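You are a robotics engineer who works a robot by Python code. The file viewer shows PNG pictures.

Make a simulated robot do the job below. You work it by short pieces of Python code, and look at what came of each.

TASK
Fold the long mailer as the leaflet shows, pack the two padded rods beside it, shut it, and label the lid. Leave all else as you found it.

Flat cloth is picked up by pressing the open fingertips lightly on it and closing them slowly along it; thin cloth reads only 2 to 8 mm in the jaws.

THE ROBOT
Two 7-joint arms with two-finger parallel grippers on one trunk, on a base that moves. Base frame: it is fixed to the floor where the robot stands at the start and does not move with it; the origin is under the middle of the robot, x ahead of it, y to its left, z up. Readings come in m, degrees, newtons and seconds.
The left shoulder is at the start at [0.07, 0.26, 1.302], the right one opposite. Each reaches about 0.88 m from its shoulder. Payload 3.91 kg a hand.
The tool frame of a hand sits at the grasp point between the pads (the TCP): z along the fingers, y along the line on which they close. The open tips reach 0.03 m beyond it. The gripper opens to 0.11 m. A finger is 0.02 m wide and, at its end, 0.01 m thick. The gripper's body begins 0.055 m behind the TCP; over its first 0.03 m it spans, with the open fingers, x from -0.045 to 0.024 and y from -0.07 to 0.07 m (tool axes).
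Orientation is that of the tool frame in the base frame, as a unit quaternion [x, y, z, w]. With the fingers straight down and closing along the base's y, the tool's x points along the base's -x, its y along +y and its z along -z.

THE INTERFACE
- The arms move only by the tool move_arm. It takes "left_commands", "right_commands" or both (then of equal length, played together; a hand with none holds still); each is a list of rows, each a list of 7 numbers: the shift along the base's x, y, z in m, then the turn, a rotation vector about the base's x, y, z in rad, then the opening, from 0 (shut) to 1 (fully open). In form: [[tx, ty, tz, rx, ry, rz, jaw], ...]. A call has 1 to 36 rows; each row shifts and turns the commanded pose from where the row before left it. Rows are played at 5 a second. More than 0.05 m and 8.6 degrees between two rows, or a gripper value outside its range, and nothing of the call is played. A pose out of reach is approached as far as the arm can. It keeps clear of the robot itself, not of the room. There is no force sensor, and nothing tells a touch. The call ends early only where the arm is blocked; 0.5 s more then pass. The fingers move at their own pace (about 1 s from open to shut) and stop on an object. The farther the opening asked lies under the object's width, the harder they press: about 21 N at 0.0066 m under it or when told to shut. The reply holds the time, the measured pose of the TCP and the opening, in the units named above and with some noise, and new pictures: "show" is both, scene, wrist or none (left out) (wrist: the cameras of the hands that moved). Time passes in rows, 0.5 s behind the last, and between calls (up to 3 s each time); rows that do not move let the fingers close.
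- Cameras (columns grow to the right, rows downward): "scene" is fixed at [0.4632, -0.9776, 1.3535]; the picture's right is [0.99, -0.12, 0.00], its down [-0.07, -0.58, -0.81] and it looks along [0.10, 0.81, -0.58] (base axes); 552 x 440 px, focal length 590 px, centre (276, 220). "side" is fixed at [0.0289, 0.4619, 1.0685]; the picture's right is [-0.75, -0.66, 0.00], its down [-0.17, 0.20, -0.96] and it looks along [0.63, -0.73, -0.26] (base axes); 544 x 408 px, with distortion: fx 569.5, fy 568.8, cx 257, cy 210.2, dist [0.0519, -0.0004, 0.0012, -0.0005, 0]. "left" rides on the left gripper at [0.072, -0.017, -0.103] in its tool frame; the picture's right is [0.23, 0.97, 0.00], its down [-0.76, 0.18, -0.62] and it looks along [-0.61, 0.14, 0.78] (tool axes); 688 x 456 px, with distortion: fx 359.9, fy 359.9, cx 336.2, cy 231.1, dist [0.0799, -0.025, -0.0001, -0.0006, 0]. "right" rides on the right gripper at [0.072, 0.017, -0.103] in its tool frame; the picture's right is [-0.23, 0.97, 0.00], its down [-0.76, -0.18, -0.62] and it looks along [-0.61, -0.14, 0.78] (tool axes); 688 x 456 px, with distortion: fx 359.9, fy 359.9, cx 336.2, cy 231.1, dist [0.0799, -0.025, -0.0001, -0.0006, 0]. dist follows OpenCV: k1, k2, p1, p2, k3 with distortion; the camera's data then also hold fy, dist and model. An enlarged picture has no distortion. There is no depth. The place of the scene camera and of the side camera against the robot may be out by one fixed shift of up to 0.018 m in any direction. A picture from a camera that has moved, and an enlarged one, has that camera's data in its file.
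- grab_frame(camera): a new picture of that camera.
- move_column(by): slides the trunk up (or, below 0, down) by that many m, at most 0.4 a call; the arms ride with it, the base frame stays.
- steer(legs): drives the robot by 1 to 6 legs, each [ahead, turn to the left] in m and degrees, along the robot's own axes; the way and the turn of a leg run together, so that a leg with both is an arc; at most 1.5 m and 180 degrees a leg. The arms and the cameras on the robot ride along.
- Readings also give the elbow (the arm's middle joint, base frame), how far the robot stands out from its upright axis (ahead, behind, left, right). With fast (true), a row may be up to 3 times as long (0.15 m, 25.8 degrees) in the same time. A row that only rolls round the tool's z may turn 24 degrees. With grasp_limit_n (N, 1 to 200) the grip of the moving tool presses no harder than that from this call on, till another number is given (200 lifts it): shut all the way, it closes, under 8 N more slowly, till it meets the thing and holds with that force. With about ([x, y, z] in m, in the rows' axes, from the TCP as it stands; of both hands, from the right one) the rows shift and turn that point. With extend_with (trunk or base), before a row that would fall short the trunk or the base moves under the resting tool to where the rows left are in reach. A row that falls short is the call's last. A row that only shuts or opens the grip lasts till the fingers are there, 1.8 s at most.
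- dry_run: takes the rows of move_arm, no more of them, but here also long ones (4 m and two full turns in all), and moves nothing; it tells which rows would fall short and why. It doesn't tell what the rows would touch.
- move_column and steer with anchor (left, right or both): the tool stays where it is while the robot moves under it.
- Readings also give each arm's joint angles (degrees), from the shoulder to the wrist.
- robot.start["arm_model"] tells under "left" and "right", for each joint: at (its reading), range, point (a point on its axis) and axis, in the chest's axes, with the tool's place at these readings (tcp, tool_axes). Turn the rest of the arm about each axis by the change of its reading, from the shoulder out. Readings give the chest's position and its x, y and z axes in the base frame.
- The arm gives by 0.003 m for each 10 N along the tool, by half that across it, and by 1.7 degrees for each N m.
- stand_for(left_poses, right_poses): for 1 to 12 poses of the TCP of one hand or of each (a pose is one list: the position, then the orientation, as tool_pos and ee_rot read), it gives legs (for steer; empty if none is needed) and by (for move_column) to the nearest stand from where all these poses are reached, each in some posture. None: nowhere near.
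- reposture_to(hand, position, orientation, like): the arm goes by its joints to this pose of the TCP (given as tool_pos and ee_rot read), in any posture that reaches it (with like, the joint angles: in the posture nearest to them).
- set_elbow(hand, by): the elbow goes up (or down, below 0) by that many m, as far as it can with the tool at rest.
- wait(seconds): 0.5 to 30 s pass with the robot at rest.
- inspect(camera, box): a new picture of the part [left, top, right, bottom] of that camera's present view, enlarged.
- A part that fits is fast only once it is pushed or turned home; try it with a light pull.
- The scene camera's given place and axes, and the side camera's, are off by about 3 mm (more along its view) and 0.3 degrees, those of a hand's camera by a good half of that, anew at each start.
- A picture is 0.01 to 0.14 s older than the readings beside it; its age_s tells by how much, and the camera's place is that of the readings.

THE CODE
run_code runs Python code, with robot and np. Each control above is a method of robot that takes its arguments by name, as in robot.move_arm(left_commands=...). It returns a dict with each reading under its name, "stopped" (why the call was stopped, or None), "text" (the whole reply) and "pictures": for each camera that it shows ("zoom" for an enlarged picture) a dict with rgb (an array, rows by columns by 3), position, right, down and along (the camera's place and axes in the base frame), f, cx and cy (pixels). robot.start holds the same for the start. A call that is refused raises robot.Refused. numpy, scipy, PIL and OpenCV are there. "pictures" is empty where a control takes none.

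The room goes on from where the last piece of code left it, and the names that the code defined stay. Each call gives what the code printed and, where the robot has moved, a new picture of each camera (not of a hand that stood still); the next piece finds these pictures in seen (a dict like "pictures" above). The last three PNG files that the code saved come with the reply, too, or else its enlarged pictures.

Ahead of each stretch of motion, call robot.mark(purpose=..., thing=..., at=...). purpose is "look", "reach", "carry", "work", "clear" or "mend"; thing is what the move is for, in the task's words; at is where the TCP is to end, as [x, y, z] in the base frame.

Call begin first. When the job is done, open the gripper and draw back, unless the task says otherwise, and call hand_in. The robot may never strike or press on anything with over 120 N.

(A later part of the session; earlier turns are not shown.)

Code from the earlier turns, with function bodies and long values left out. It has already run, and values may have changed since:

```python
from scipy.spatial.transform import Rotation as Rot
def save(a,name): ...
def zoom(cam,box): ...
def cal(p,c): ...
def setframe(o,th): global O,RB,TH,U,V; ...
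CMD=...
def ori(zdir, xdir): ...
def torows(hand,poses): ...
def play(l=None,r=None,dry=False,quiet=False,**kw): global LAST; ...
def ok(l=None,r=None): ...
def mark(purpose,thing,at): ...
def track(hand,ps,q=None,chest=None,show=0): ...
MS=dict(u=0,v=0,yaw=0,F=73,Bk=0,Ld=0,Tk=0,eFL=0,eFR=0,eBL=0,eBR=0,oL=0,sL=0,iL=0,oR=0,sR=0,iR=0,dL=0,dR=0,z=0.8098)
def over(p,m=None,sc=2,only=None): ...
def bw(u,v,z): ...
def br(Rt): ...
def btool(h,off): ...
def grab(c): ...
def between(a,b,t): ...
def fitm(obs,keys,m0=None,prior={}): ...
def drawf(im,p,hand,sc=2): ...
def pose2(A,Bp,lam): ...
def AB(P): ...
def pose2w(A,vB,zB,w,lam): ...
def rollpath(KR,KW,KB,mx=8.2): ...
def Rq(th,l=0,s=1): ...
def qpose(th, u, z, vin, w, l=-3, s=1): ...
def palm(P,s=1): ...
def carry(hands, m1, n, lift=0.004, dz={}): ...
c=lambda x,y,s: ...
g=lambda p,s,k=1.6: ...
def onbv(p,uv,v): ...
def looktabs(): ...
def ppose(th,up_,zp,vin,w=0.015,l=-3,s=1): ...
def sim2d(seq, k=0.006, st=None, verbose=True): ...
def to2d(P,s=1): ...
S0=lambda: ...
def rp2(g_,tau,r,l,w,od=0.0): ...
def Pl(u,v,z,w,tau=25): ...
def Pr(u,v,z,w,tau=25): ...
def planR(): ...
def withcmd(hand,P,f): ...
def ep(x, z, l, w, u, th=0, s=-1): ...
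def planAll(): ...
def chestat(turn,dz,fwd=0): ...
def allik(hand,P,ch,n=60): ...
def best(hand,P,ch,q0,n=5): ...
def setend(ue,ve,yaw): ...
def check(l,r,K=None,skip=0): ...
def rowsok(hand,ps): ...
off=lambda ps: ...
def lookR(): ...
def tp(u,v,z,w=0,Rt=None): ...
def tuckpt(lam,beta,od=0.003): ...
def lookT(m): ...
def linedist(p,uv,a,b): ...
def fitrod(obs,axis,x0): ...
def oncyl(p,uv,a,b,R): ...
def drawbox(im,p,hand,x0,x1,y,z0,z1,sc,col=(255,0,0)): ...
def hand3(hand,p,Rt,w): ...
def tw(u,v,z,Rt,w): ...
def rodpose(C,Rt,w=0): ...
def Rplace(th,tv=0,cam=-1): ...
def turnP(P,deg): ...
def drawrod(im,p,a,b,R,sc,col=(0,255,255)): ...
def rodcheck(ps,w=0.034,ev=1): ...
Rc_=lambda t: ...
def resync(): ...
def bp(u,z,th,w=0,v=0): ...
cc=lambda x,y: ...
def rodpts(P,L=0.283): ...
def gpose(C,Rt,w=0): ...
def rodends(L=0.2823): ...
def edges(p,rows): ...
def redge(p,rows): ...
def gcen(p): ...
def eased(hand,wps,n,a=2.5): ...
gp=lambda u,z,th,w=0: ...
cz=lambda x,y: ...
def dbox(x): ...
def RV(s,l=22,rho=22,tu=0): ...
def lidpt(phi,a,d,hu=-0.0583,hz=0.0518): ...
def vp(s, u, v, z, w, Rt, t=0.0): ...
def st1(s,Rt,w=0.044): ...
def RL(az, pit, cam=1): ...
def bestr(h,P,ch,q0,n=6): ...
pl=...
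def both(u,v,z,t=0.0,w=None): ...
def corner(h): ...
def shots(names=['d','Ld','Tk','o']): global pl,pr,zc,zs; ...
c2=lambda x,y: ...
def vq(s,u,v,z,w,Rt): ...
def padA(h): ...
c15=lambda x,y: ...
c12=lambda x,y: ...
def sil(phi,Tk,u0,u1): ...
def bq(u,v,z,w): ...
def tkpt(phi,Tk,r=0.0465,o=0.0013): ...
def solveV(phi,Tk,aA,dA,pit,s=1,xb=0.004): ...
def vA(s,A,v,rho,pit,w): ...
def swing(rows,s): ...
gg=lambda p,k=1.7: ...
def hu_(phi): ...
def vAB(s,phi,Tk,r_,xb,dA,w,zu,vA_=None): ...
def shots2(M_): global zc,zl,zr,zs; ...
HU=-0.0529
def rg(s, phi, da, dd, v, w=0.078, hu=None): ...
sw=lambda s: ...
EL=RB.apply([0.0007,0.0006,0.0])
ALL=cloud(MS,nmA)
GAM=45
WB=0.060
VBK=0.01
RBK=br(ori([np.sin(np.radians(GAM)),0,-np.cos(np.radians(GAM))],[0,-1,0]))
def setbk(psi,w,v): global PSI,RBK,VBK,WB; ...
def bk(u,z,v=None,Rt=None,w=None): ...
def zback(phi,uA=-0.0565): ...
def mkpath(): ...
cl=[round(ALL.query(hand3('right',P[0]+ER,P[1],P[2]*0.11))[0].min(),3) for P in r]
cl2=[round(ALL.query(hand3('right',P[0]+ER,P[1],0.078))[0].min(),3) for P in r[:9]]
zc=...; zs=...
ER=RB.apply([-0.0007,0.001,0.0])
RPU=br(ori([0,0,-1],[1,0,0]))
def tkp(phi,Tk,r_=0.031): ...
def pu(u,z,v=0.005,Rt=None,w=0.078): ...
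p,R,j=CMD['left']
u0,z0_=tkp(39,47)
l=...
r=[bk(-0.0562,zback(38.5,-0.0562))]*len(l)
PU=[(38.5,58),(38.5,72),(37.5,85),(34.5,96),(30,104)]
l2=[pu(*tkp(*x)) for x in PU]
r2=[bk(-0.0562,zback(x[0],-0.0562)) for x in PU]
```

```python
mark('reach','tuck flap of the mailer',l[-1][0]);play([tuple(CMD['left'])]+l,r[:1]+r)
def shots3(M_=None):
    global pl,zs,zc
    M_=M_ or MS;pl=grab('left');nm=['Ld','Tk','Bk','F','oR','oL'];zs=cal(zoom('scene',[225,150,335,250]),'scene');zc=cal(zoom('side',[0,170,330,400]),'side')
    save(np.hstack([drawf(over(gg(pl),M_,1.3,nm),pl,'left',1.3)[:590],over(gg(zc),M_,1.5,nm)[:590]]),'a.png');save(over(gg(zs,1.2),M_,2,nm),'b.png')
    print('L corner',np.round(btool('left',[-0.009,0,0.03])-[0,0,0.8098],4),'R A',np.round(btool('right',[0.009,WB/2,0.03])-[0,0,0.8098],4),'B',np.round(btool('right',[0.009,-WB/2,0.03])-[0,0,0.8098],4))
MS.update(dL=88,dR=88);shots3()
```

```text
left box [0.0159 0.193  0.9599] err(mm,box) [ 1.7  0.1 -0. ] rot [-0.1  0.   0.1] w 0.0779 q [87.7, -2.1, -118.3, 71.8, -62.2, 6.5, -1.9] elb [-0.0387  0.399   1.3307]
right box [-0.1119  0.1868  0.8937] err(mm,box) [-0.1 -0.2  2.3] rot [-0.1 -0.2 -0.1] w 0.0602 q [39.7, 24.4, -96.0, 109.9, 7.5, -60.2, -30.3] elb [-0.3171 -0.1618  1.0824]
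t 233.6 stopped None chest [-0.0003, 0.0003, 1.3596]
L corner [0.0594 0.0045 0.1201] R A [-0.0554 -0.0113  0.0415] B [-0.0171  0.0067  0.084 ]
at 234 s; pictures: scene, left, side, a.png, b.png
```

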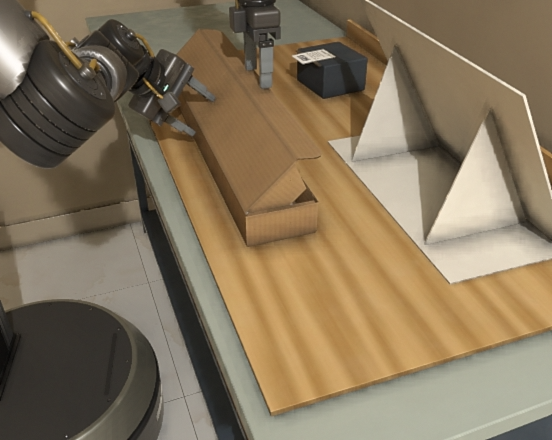

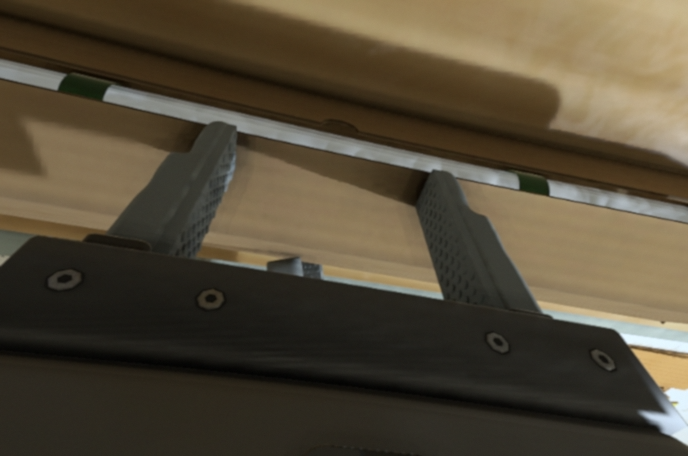

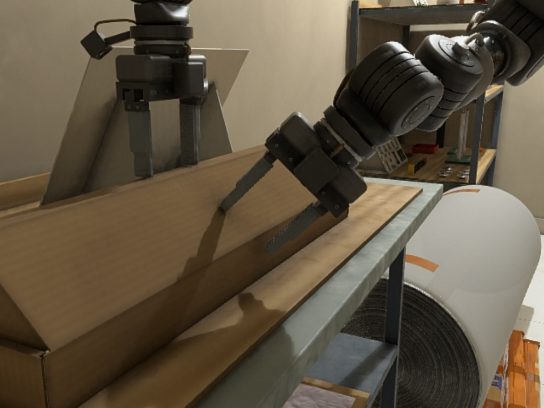

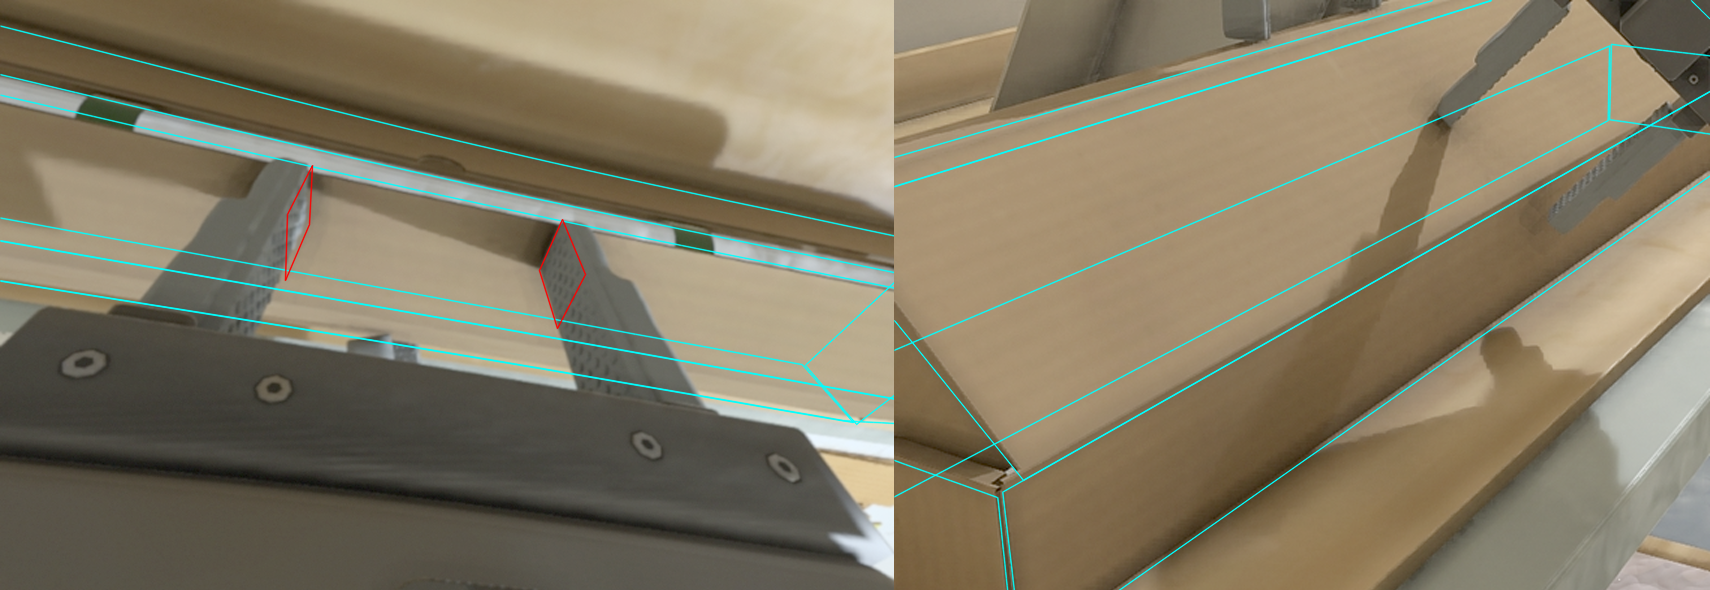

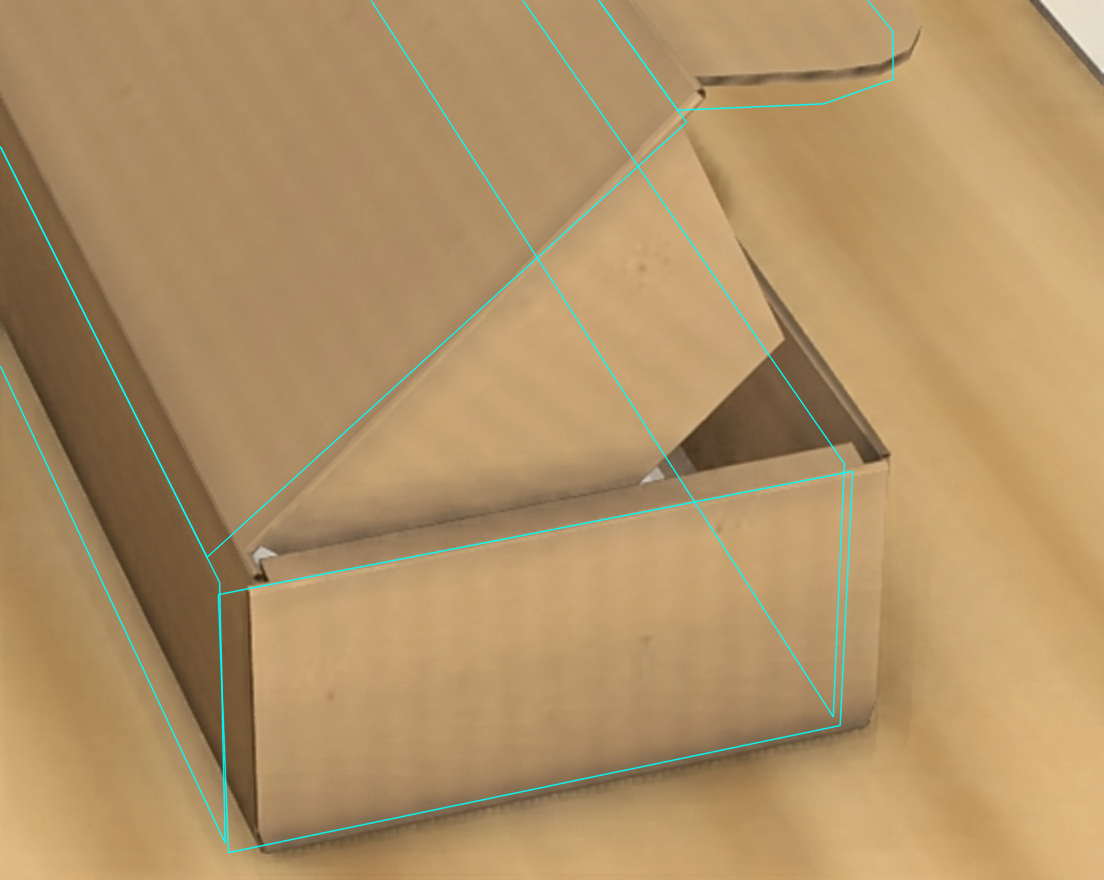

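```python
z6=cal(zoom('side',[0,280,120,408]),'side');save(g(z6,2,1.8),'a.png');print(z6['rgb'].shape)
obs=[(zs,c2(261,850),'oR',0,-0.001),(zs,c2(872,720),'oR',1,-0.001),(zs,c2(887,461),'oR',2),(zs,c2(251,588),'oR',3),(zs,c2(701,95),'Ld',0),(zc,c15(1000-894,491),'oL',3)]
M_=dict(MS);M_.update(fitm(obs,['u','v','yaw','Ld'],M_));save(np.hstack([over(gg(z6,1.8),M_,1.5,['Ld','Tk','Bk','oL'])[:615],over(gg(zs,1.2),M_,1.5,['Ld','Tk','Bk','F','oR'])[:615]]),'b.png')
```

```text
(410, 544, 3)
{'u': -0.0493, 'v': 0.1889, 'yaw': -0.1559, 'Ld': 46.9852} res [0.5 0.4 0.5 0.6 0.3 1.2]
at 234 s; pictures: a.png, b.png
```

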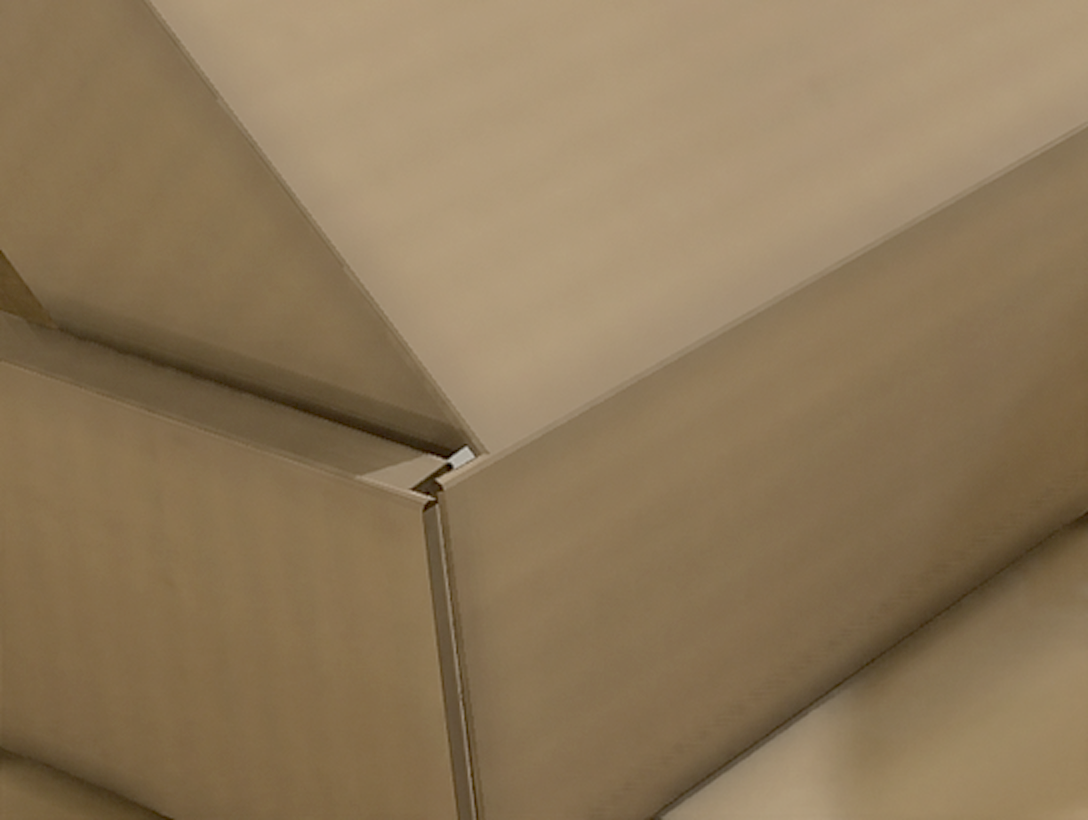

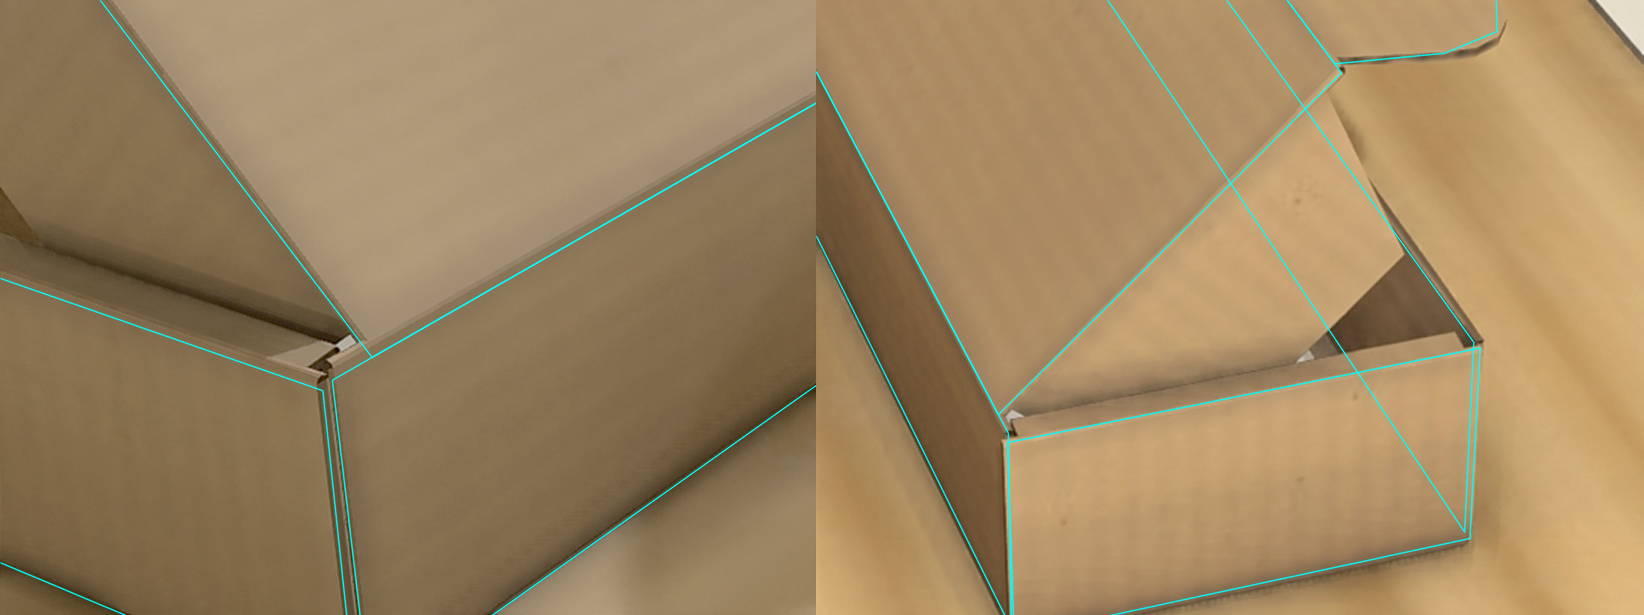

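```python
MS.update(M_);MS['F']=88.5;RPU=br(ori([0,0,-1],[1,0,0]));EL=RB.apply([0.0012,0.0003,0.0])
PU=[(41,58,-0.0592),(40,72,-0.0585),(38.5,85,-0.0575),(35,96,-0.056),(30.5,104,-0.055)]
l2=[pu(*tkp(*x[:2])) for x in PU];r2=[bk(x[2],zback(x[0],x[2])-0.002,-0.0095) for x in PU]
print(np.round(np.array(torows('right',r2))[:,:3]*1000,1));print(np.round(np.array(torows('left',l2))[:,:3]*1000,1))
if ok(l2,r2):
    mark('work','tuck flap of the mailer',l2[-1][0]);play(l2,r2);MS.update(Ld=89-30.5,Tk=103);shots3()
```

```text
[[ 0.3 -0.2 -2. ]
 [ 0.7  0.2 -0.4]
 [ 1.   0.2 -0.7]
 [ 1.5  0.3 -2.2]
 [ 1.   0.2 -3.4]]
[[ -0.6   0.5  -8. ]
 [ -1.8  -0.4  -8.9]
 [ -2.9  -0.7  -8.4]
 [ -2.3  -0.5 -10. ]
 [ -1.7  -0.4  -9.7]]
5 rows: every row is in reach
left box [0.0108 0.1946 0.9156] err(mm,box) [5.9 1.2 0.6] rot [-0.1 -0.7  0.1] w 0.078 q [83.0, -3.1, -120.2, 68.6, -59.6, 3.2, -2.8] elb [-0.0448  0.389   1.2996]
right box [-0.1069  0.1871  0.8849] err(mm,box) [0.4 0.4 2.2] rot [-0.  -0.1 -0. ] w 0.0609 q [39.4, 24.0, -95.9, 108.0, 7.5, -58.7, -30.2] elb [-0.3204 -0.1586  1.0814]
t 235.0 stopped None chest [0.0002, 0.0003, 1.3589]
L corner [0.0514 0.0059 0.0757] R A [-0.0538 -0.0101  0.0327] B [-0.0153  0.0075  0.0752]
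at 235 s; pictures: scene, right, left, side, a.png, b.png
```

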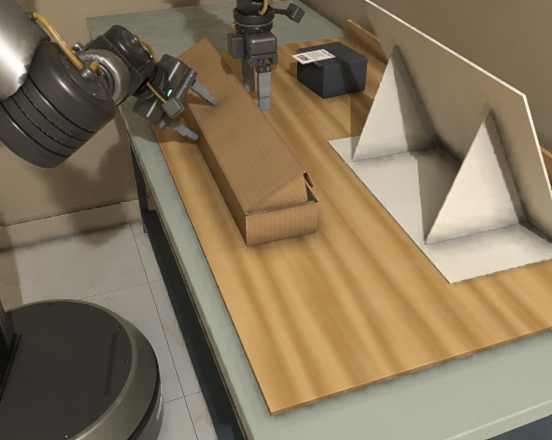

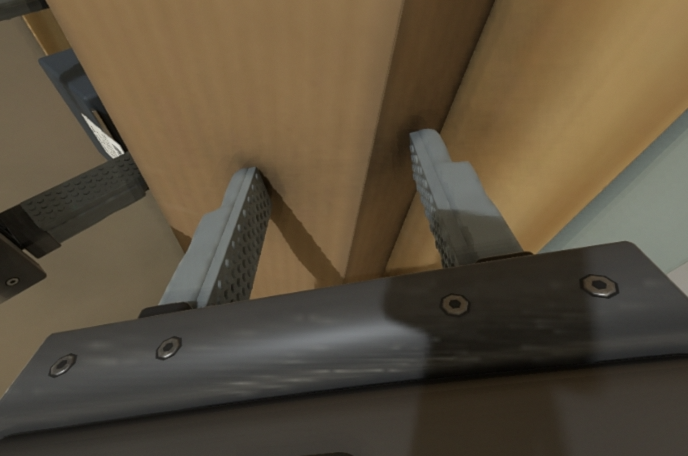

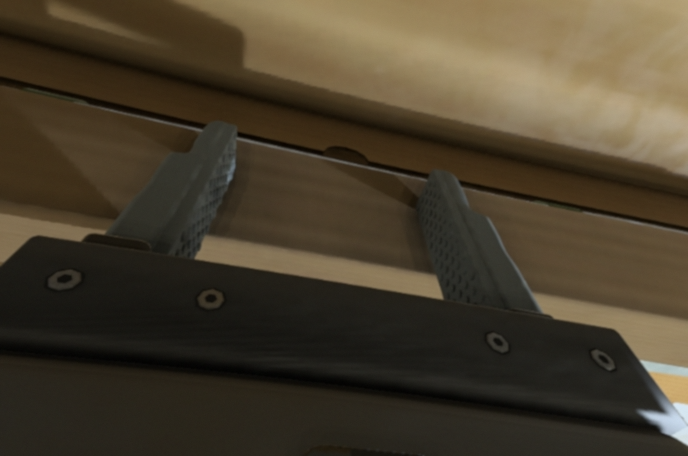

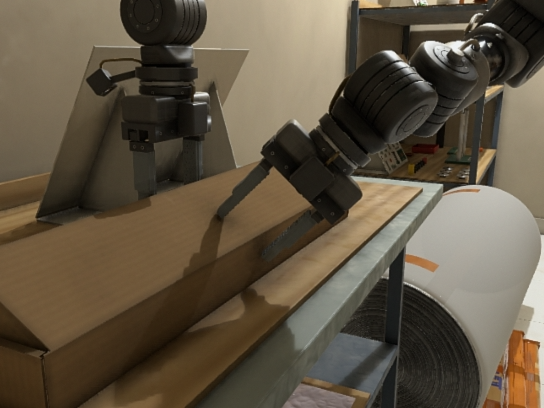

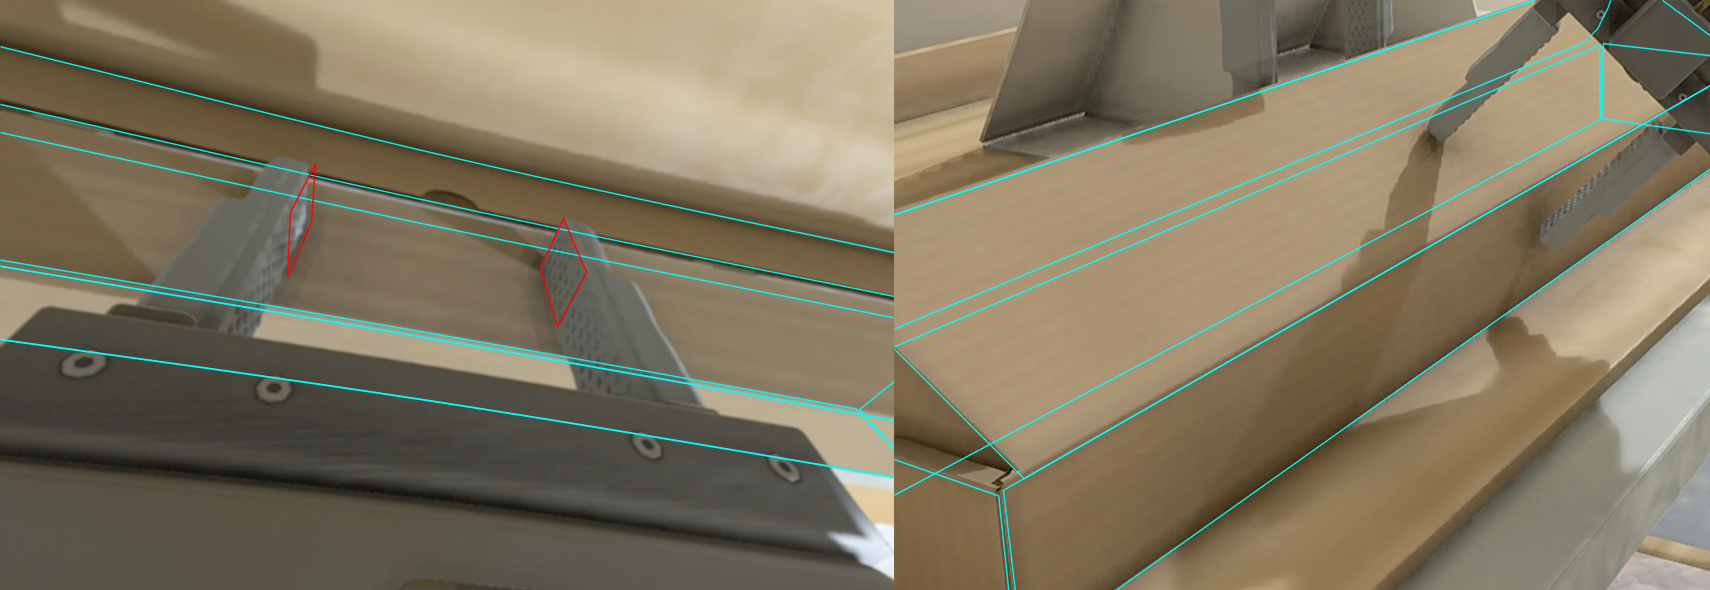

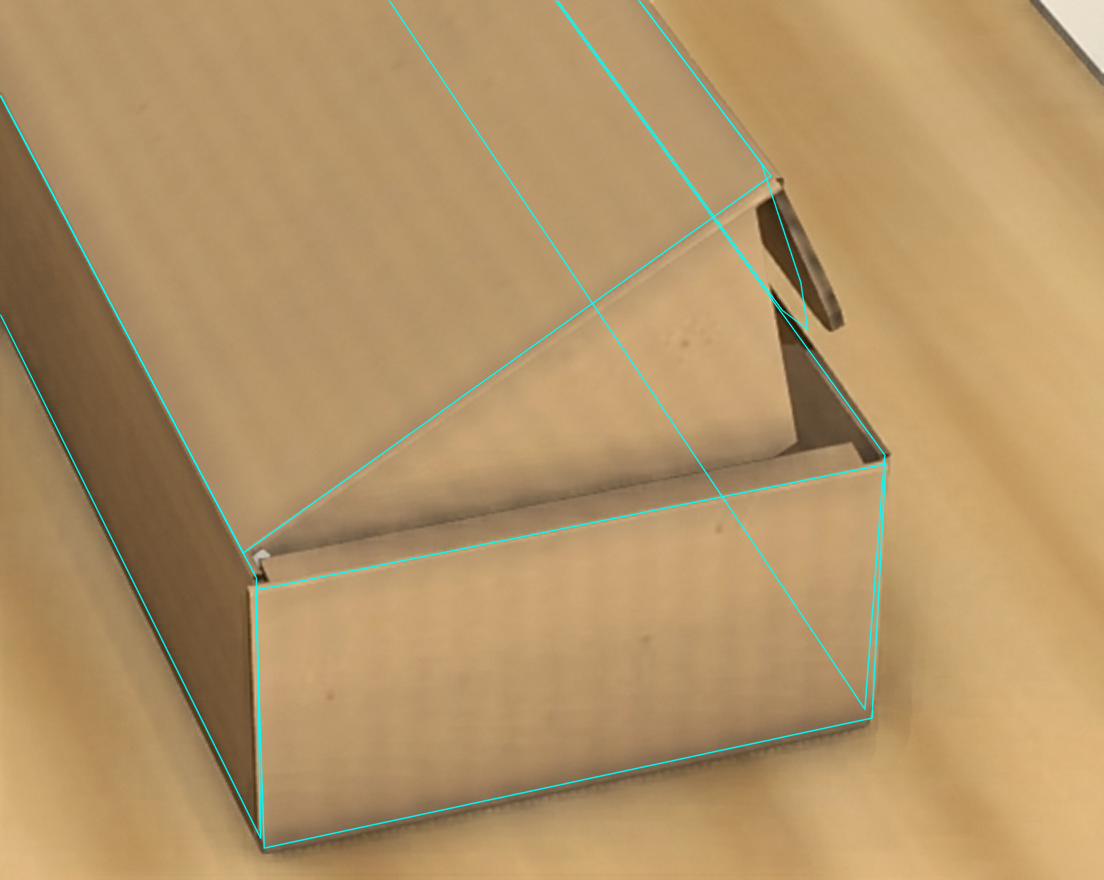

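```python
def puc(ph,tk,du=-0.0058): u,z=tkp(ph,tk);return pu(u+du,z)
PU=[(30,104),(28.3,104.5)]
l2=[puc(*x) for x in PU];r2=[bk(-0.055,zback(x[0],-0.055)-0.002,-0.0095) for x in PU]
play(l2,r2);MS.update(Ld=89-28.3,Tk=104);shots3()
zt=cal(zoom('scene',[285,165,330,215]),'scene');save(over(gg(zt,1.2),MS,1.6,['Tk','F']),'c.png')
```

```text
left box [0.0056 0.1941 0.9095] err(mm,box) [ 6.   0.6 -1.6] rot [-0.1 -0.7 -0. ] w 0.078 q [82.4, -3.0, -120.2, 69.2, -59.4, 2.4, -2.4] elb [-0.0438  0.3941  1.296 ]
right box [-0.107   0.1872  0.8845] err(mm,box) [0.3 0.4 3.7] rot [ 0.2 -0.3 -0. ] w 0.0611 q [39.4, 24.0, -96.2, 107.9, 8.1, -58.4, -30.6] elb [-0.3204 -0.1586  1.0814]
t 235.8 stopped None chest [-0.0003, 0.0005, 1.3589]
L corner [0.0463 0.0053 0.0696] R A [-0.0538 -0.01    0.0323] B [-0.0154  0.0075  0.0749]
at 236 s; pictures: scene, left, side, a.png, b.png, c.png
```

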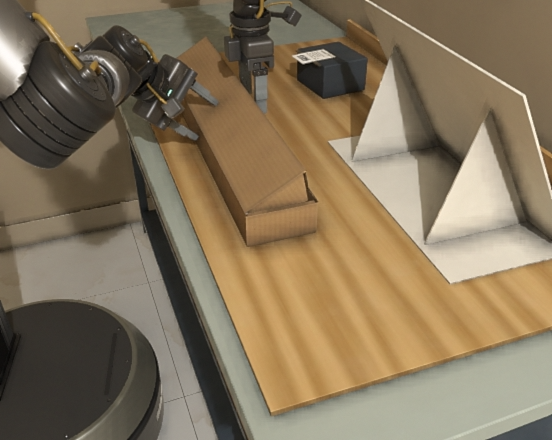

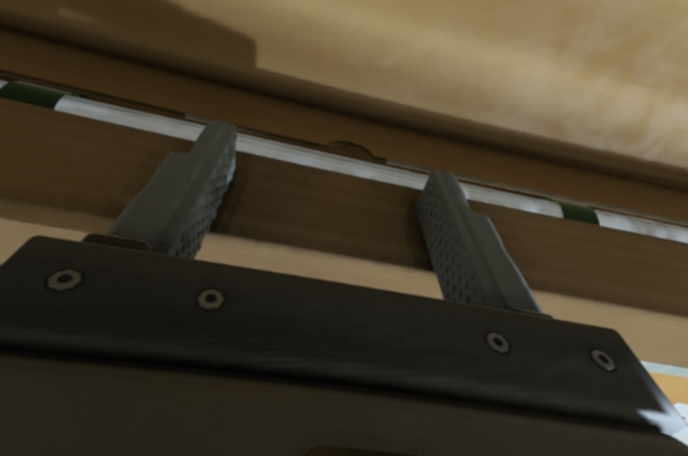

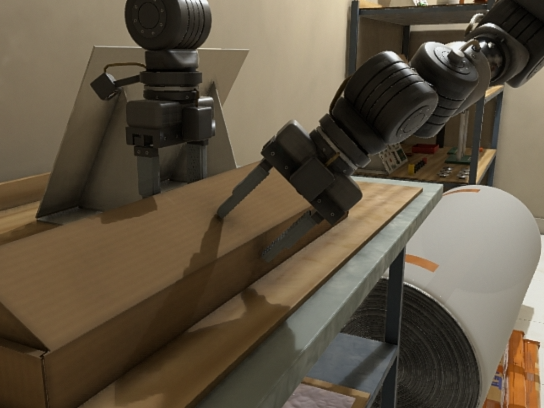

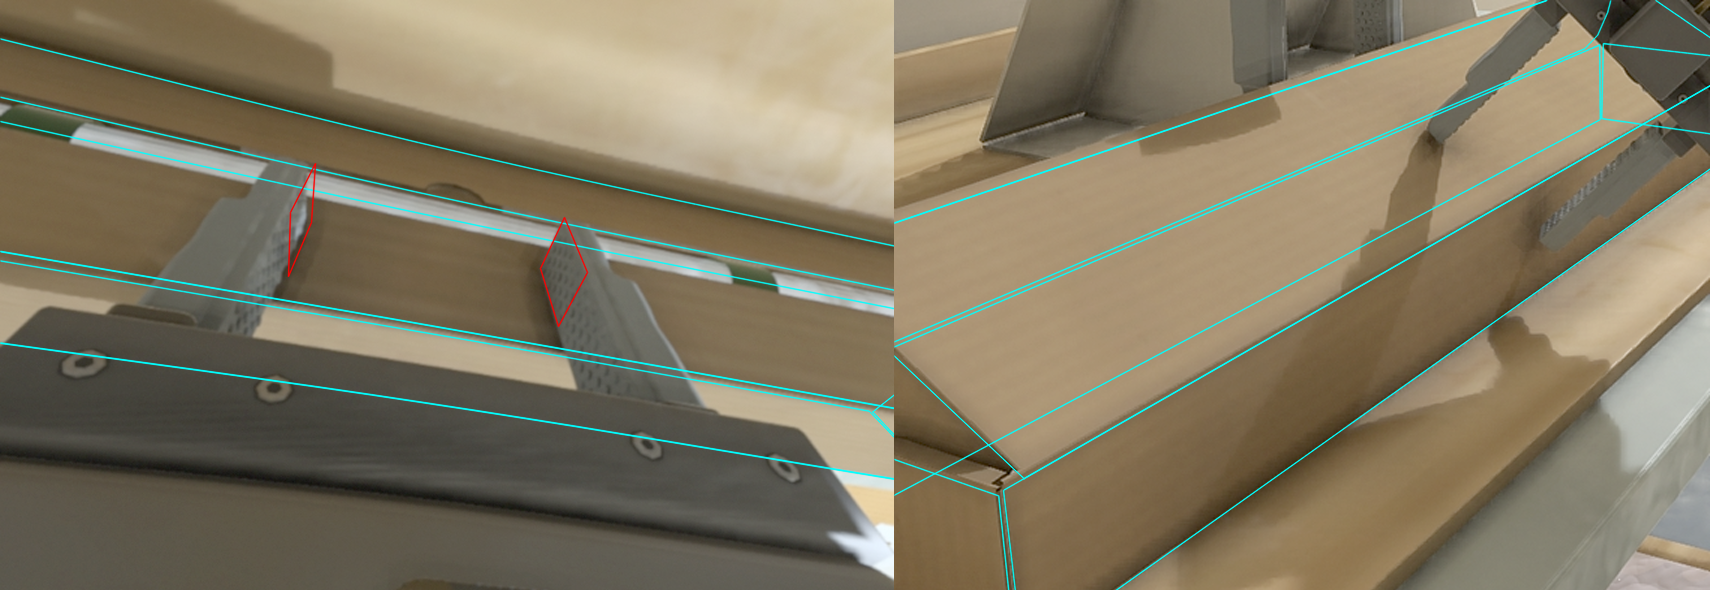

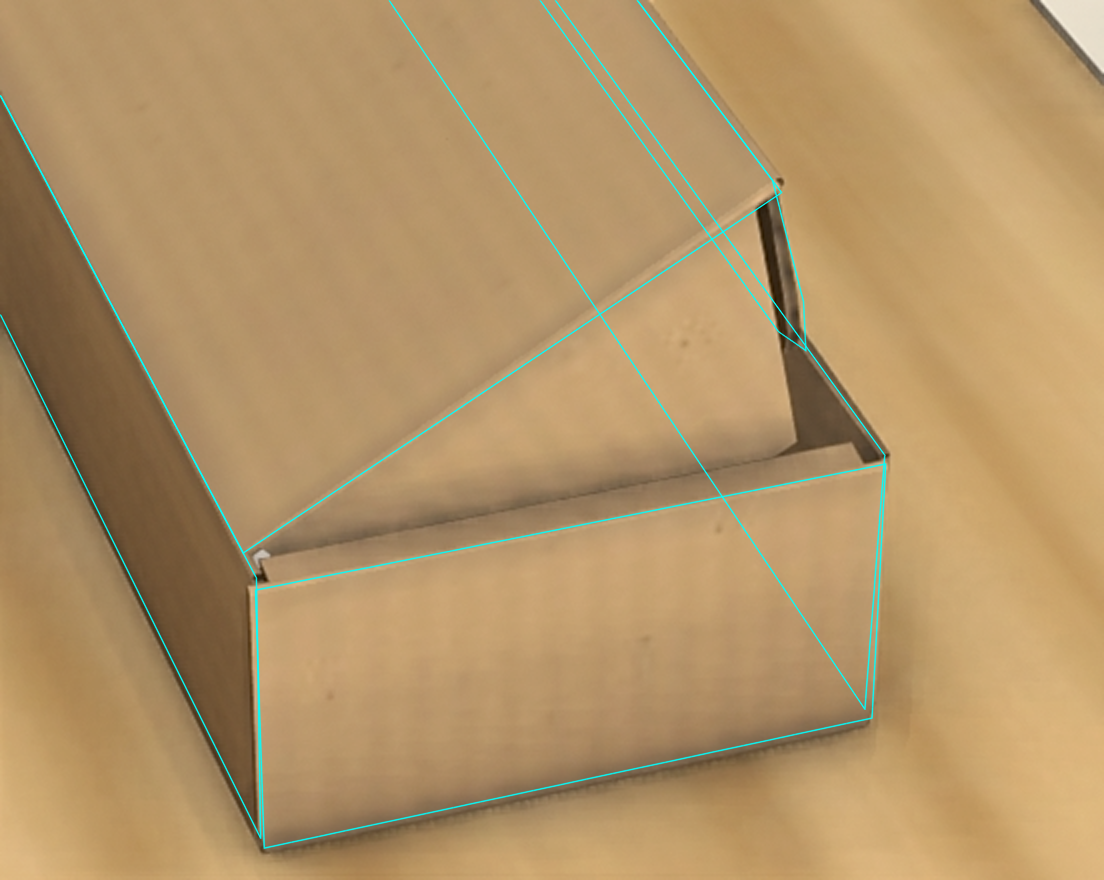

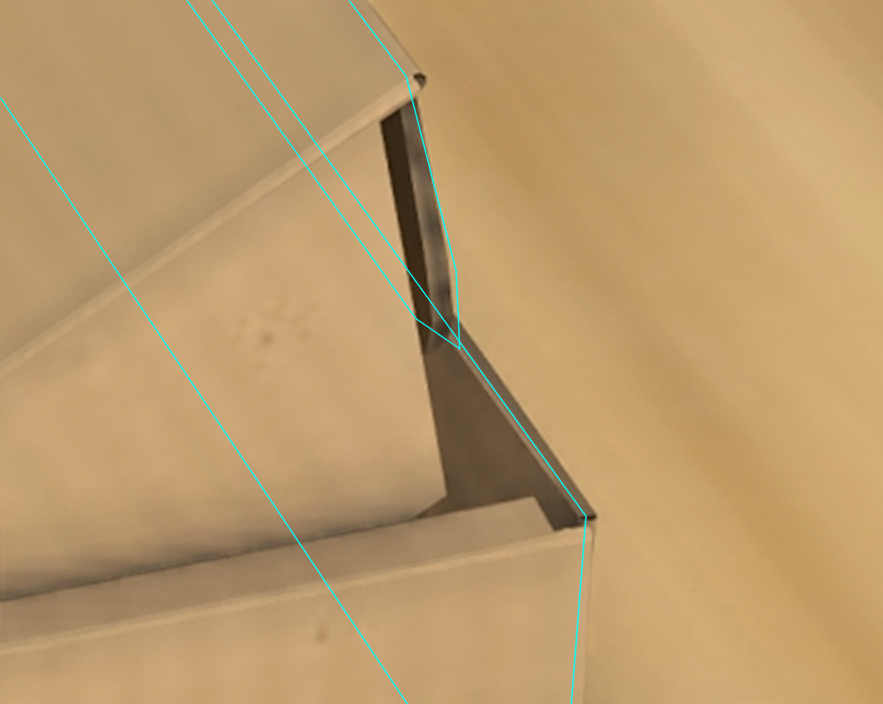

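```python
l2=[pu(0.0418,0.066),pu(0.0432,0.0605),pu(0.044,0.058)];r2=[bk(-0.055,zback(ph,-0.055)-dz,-0.0095) for ph,dz in((26,0.0035),(23,0.004),(21,0.004))]
mark('work','lid of the mailer',r2[-1][0]);play(l2,r2);MS.update(Ld=89-22,Tk=104);shots3()
zt=cal(zoom('scene',[285,165,330,215]),'scene');save(over(gg(zt,1.2),MS,1.6,['Tk','F']),'c.png')
```

```text
left box [0.0074 0.1954 0.8981] err(mm,box) [4.9 2.  0.3] rot [-0.2 -0.6 -0. ] w 0.078 q [80.9, -3.6, -121.1, 66.5, -58.3, 2.7, -3.9] elb [-0.0488  0.388   1.2846]
right box [-0.1075  0.1876  0.8786] err(mm,box) [-0.2  0.8  5.5] rot [ 0.4 -0.7  0. ] w 0.0624 q [39.1, 23.8, -97.2, 106.7, 10.6, -57.2, -32.0] elb [-0.3197 -0.1568  1.077 ]
t 236.8 stopped None chest [0.0004, -0.0002, 1.3604]
L corner [0.0479 0.0066 0.0582] R A [-0.0539 -0.0094  0.0264] B [-0.0159  0.0079  0.0694]
at 237 s; pictures: scene, right, left, side, a.png, b.png, c.png
```

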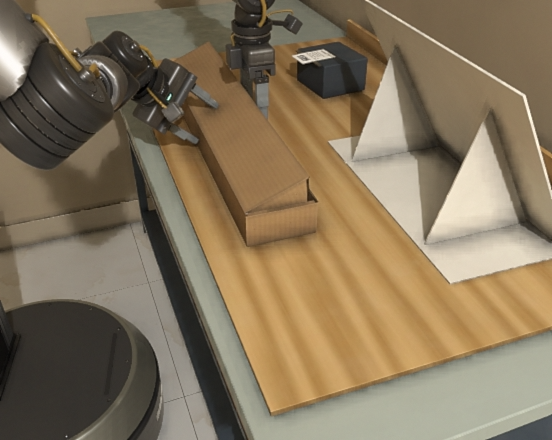

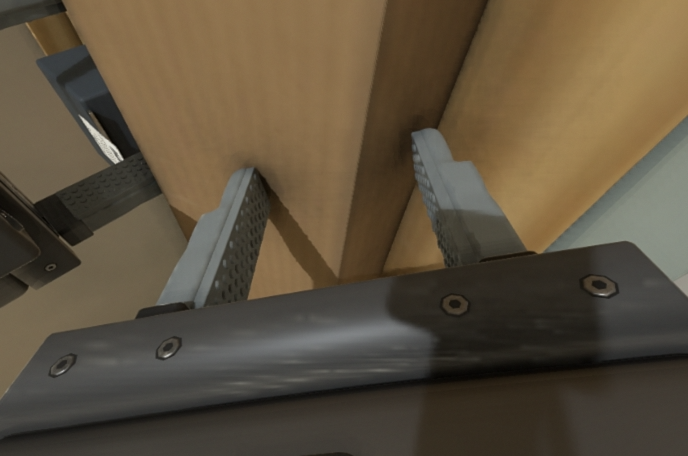

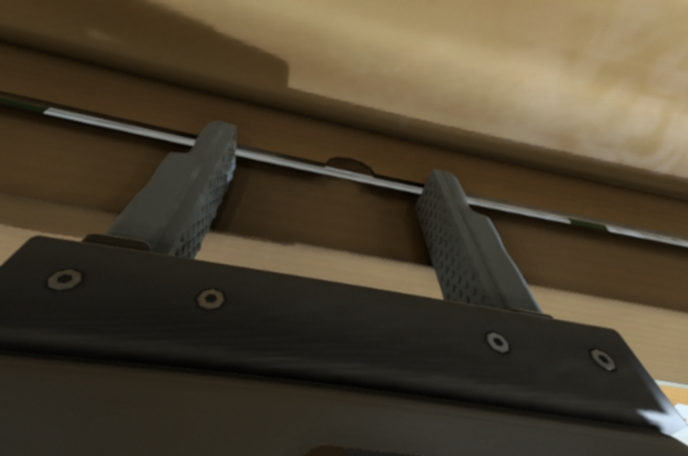

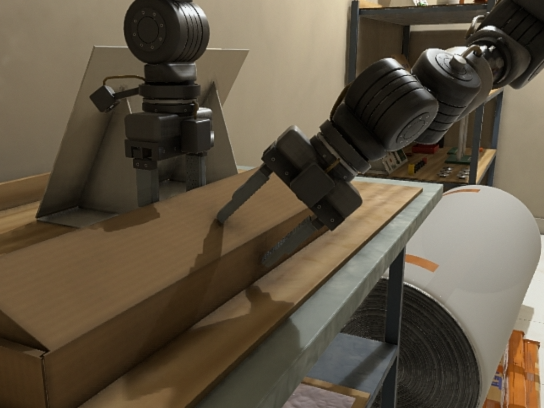

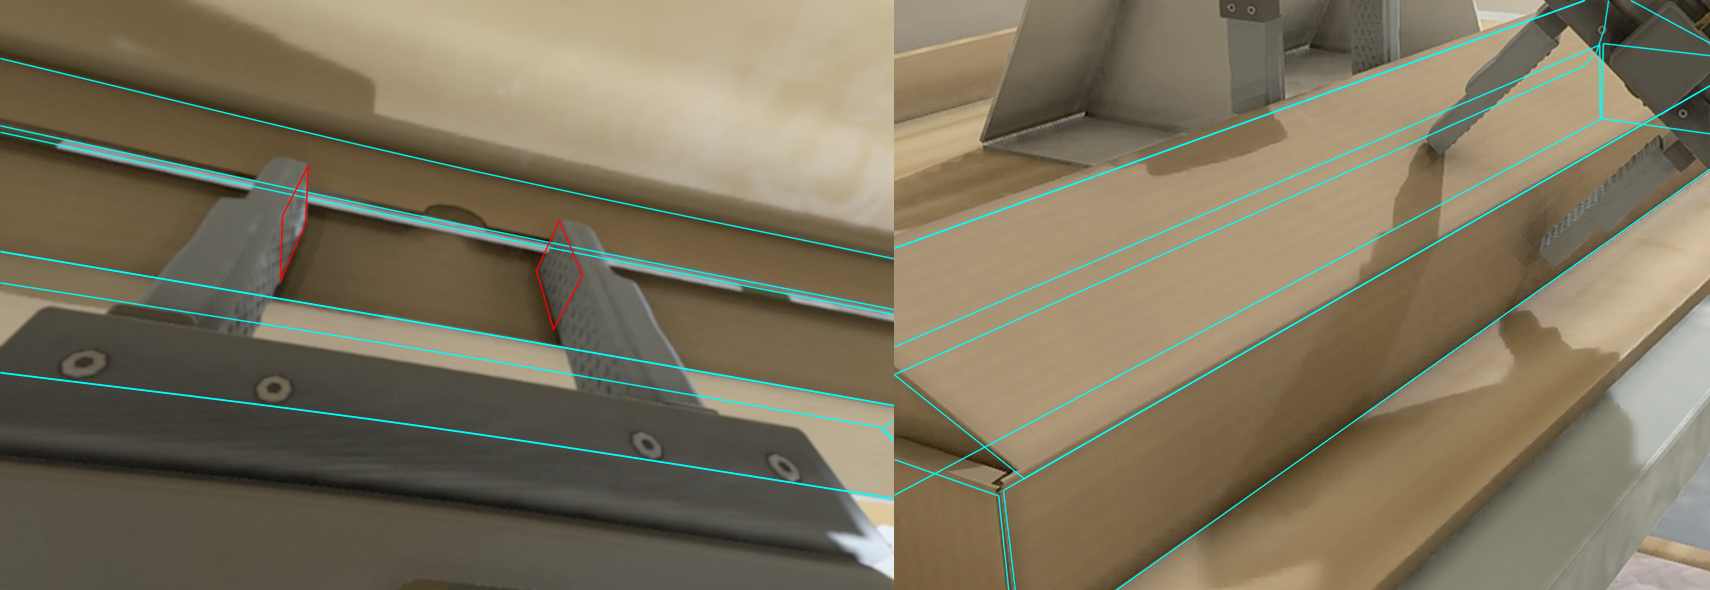

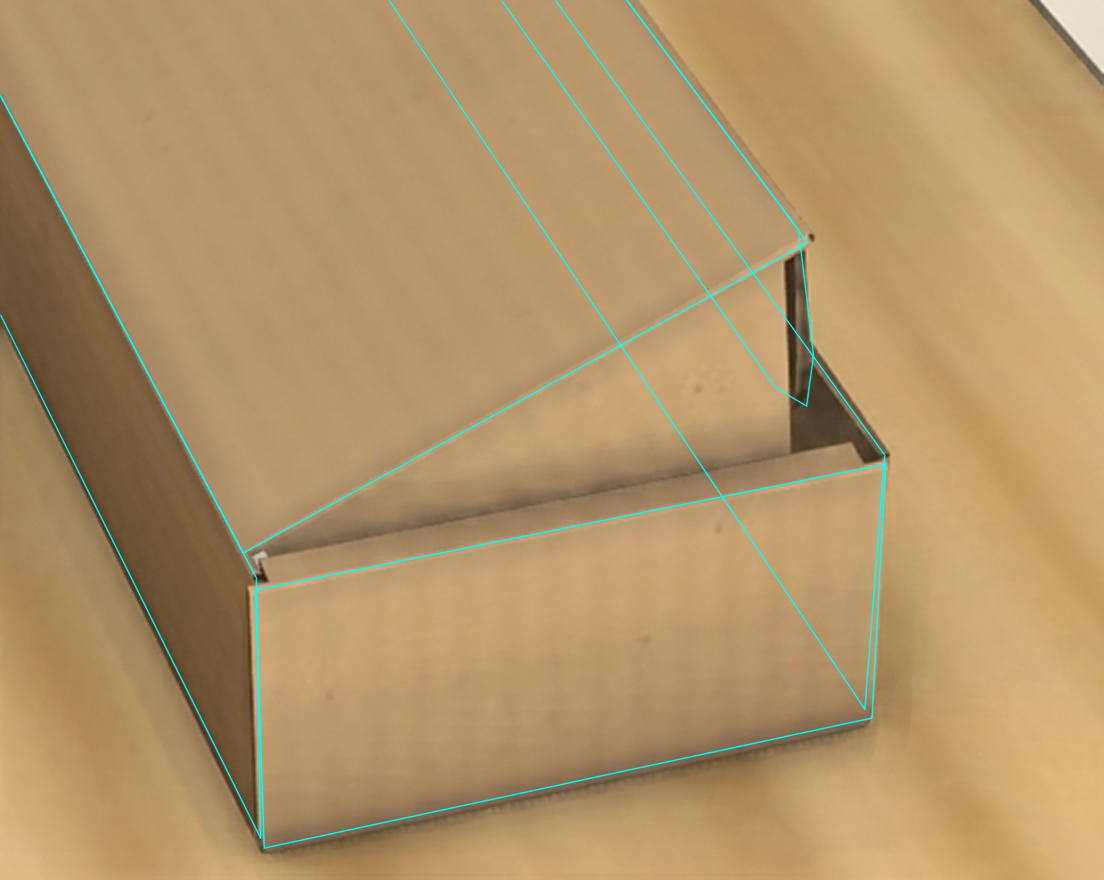

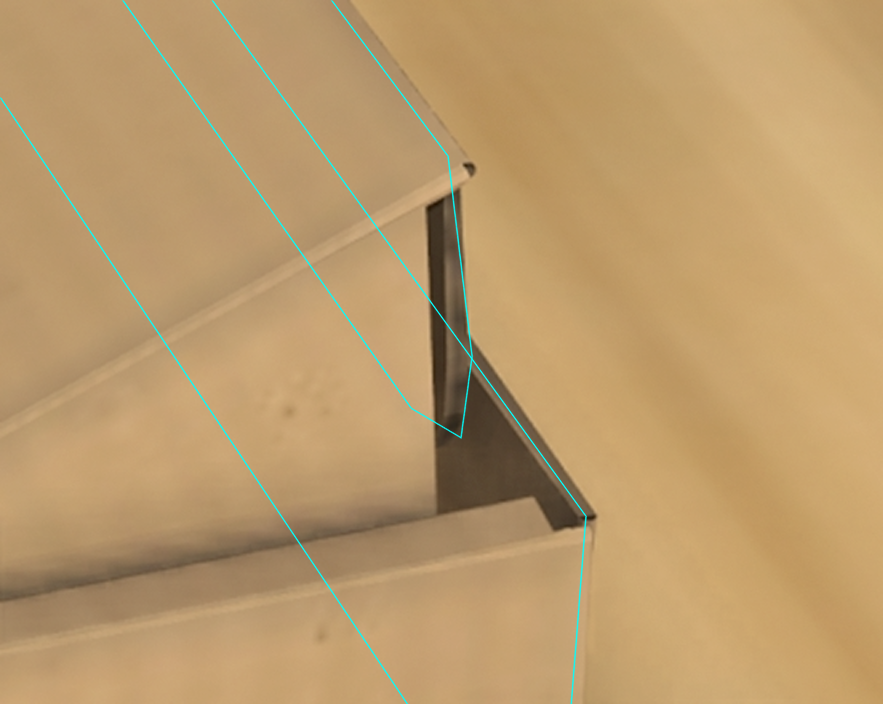

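```python
l2=[pu(*x) for x in((0.058,0.062),(0.057,0.089),(0.032,0.099),(0.024,0.086),(0.026,0.071),(0.028,0.057),(0.029,0.0495))]
if ok(l2):
    mark('work','lid of the mailer: press it home',l2[-1][0]);play(l2);MS.update(Ld=89,Tk=90);shots3()
```

```text
7 rows: every row is in reach
left box [-0.0104  0.1943  0.8909] err(mm,box) [2.1 0.8 1.6] rot [ 0.1 -0.   0.1] w 0.078 q [80.4, -3.7, -121.4, 69.4, -57.9, 1.2, -1.3] elb [-0.0509  0.391   1.2802]
right box [-0.1072  0.1872  0.8742] err(mm,box) [0.1 0.4 1.1] rot [-0.   0.1 -0. ] w 0.0599 q [38.9, 23.7, -96.3, 106.3, 7.9, -57.4, -30.5] elb [-0.3229 -0.1568  1.0789]
t 238.5 stopped None chest [0.0004, -0.0004, 1.3602]
L corner [0.0299 0.0056 0.0511] R A [-0.0543 -0.0101  0.022 ] B [-0.0155  0.0075  0.0643]
at 238 s; pictures: scene, right, left, side, a.png, b.png
```

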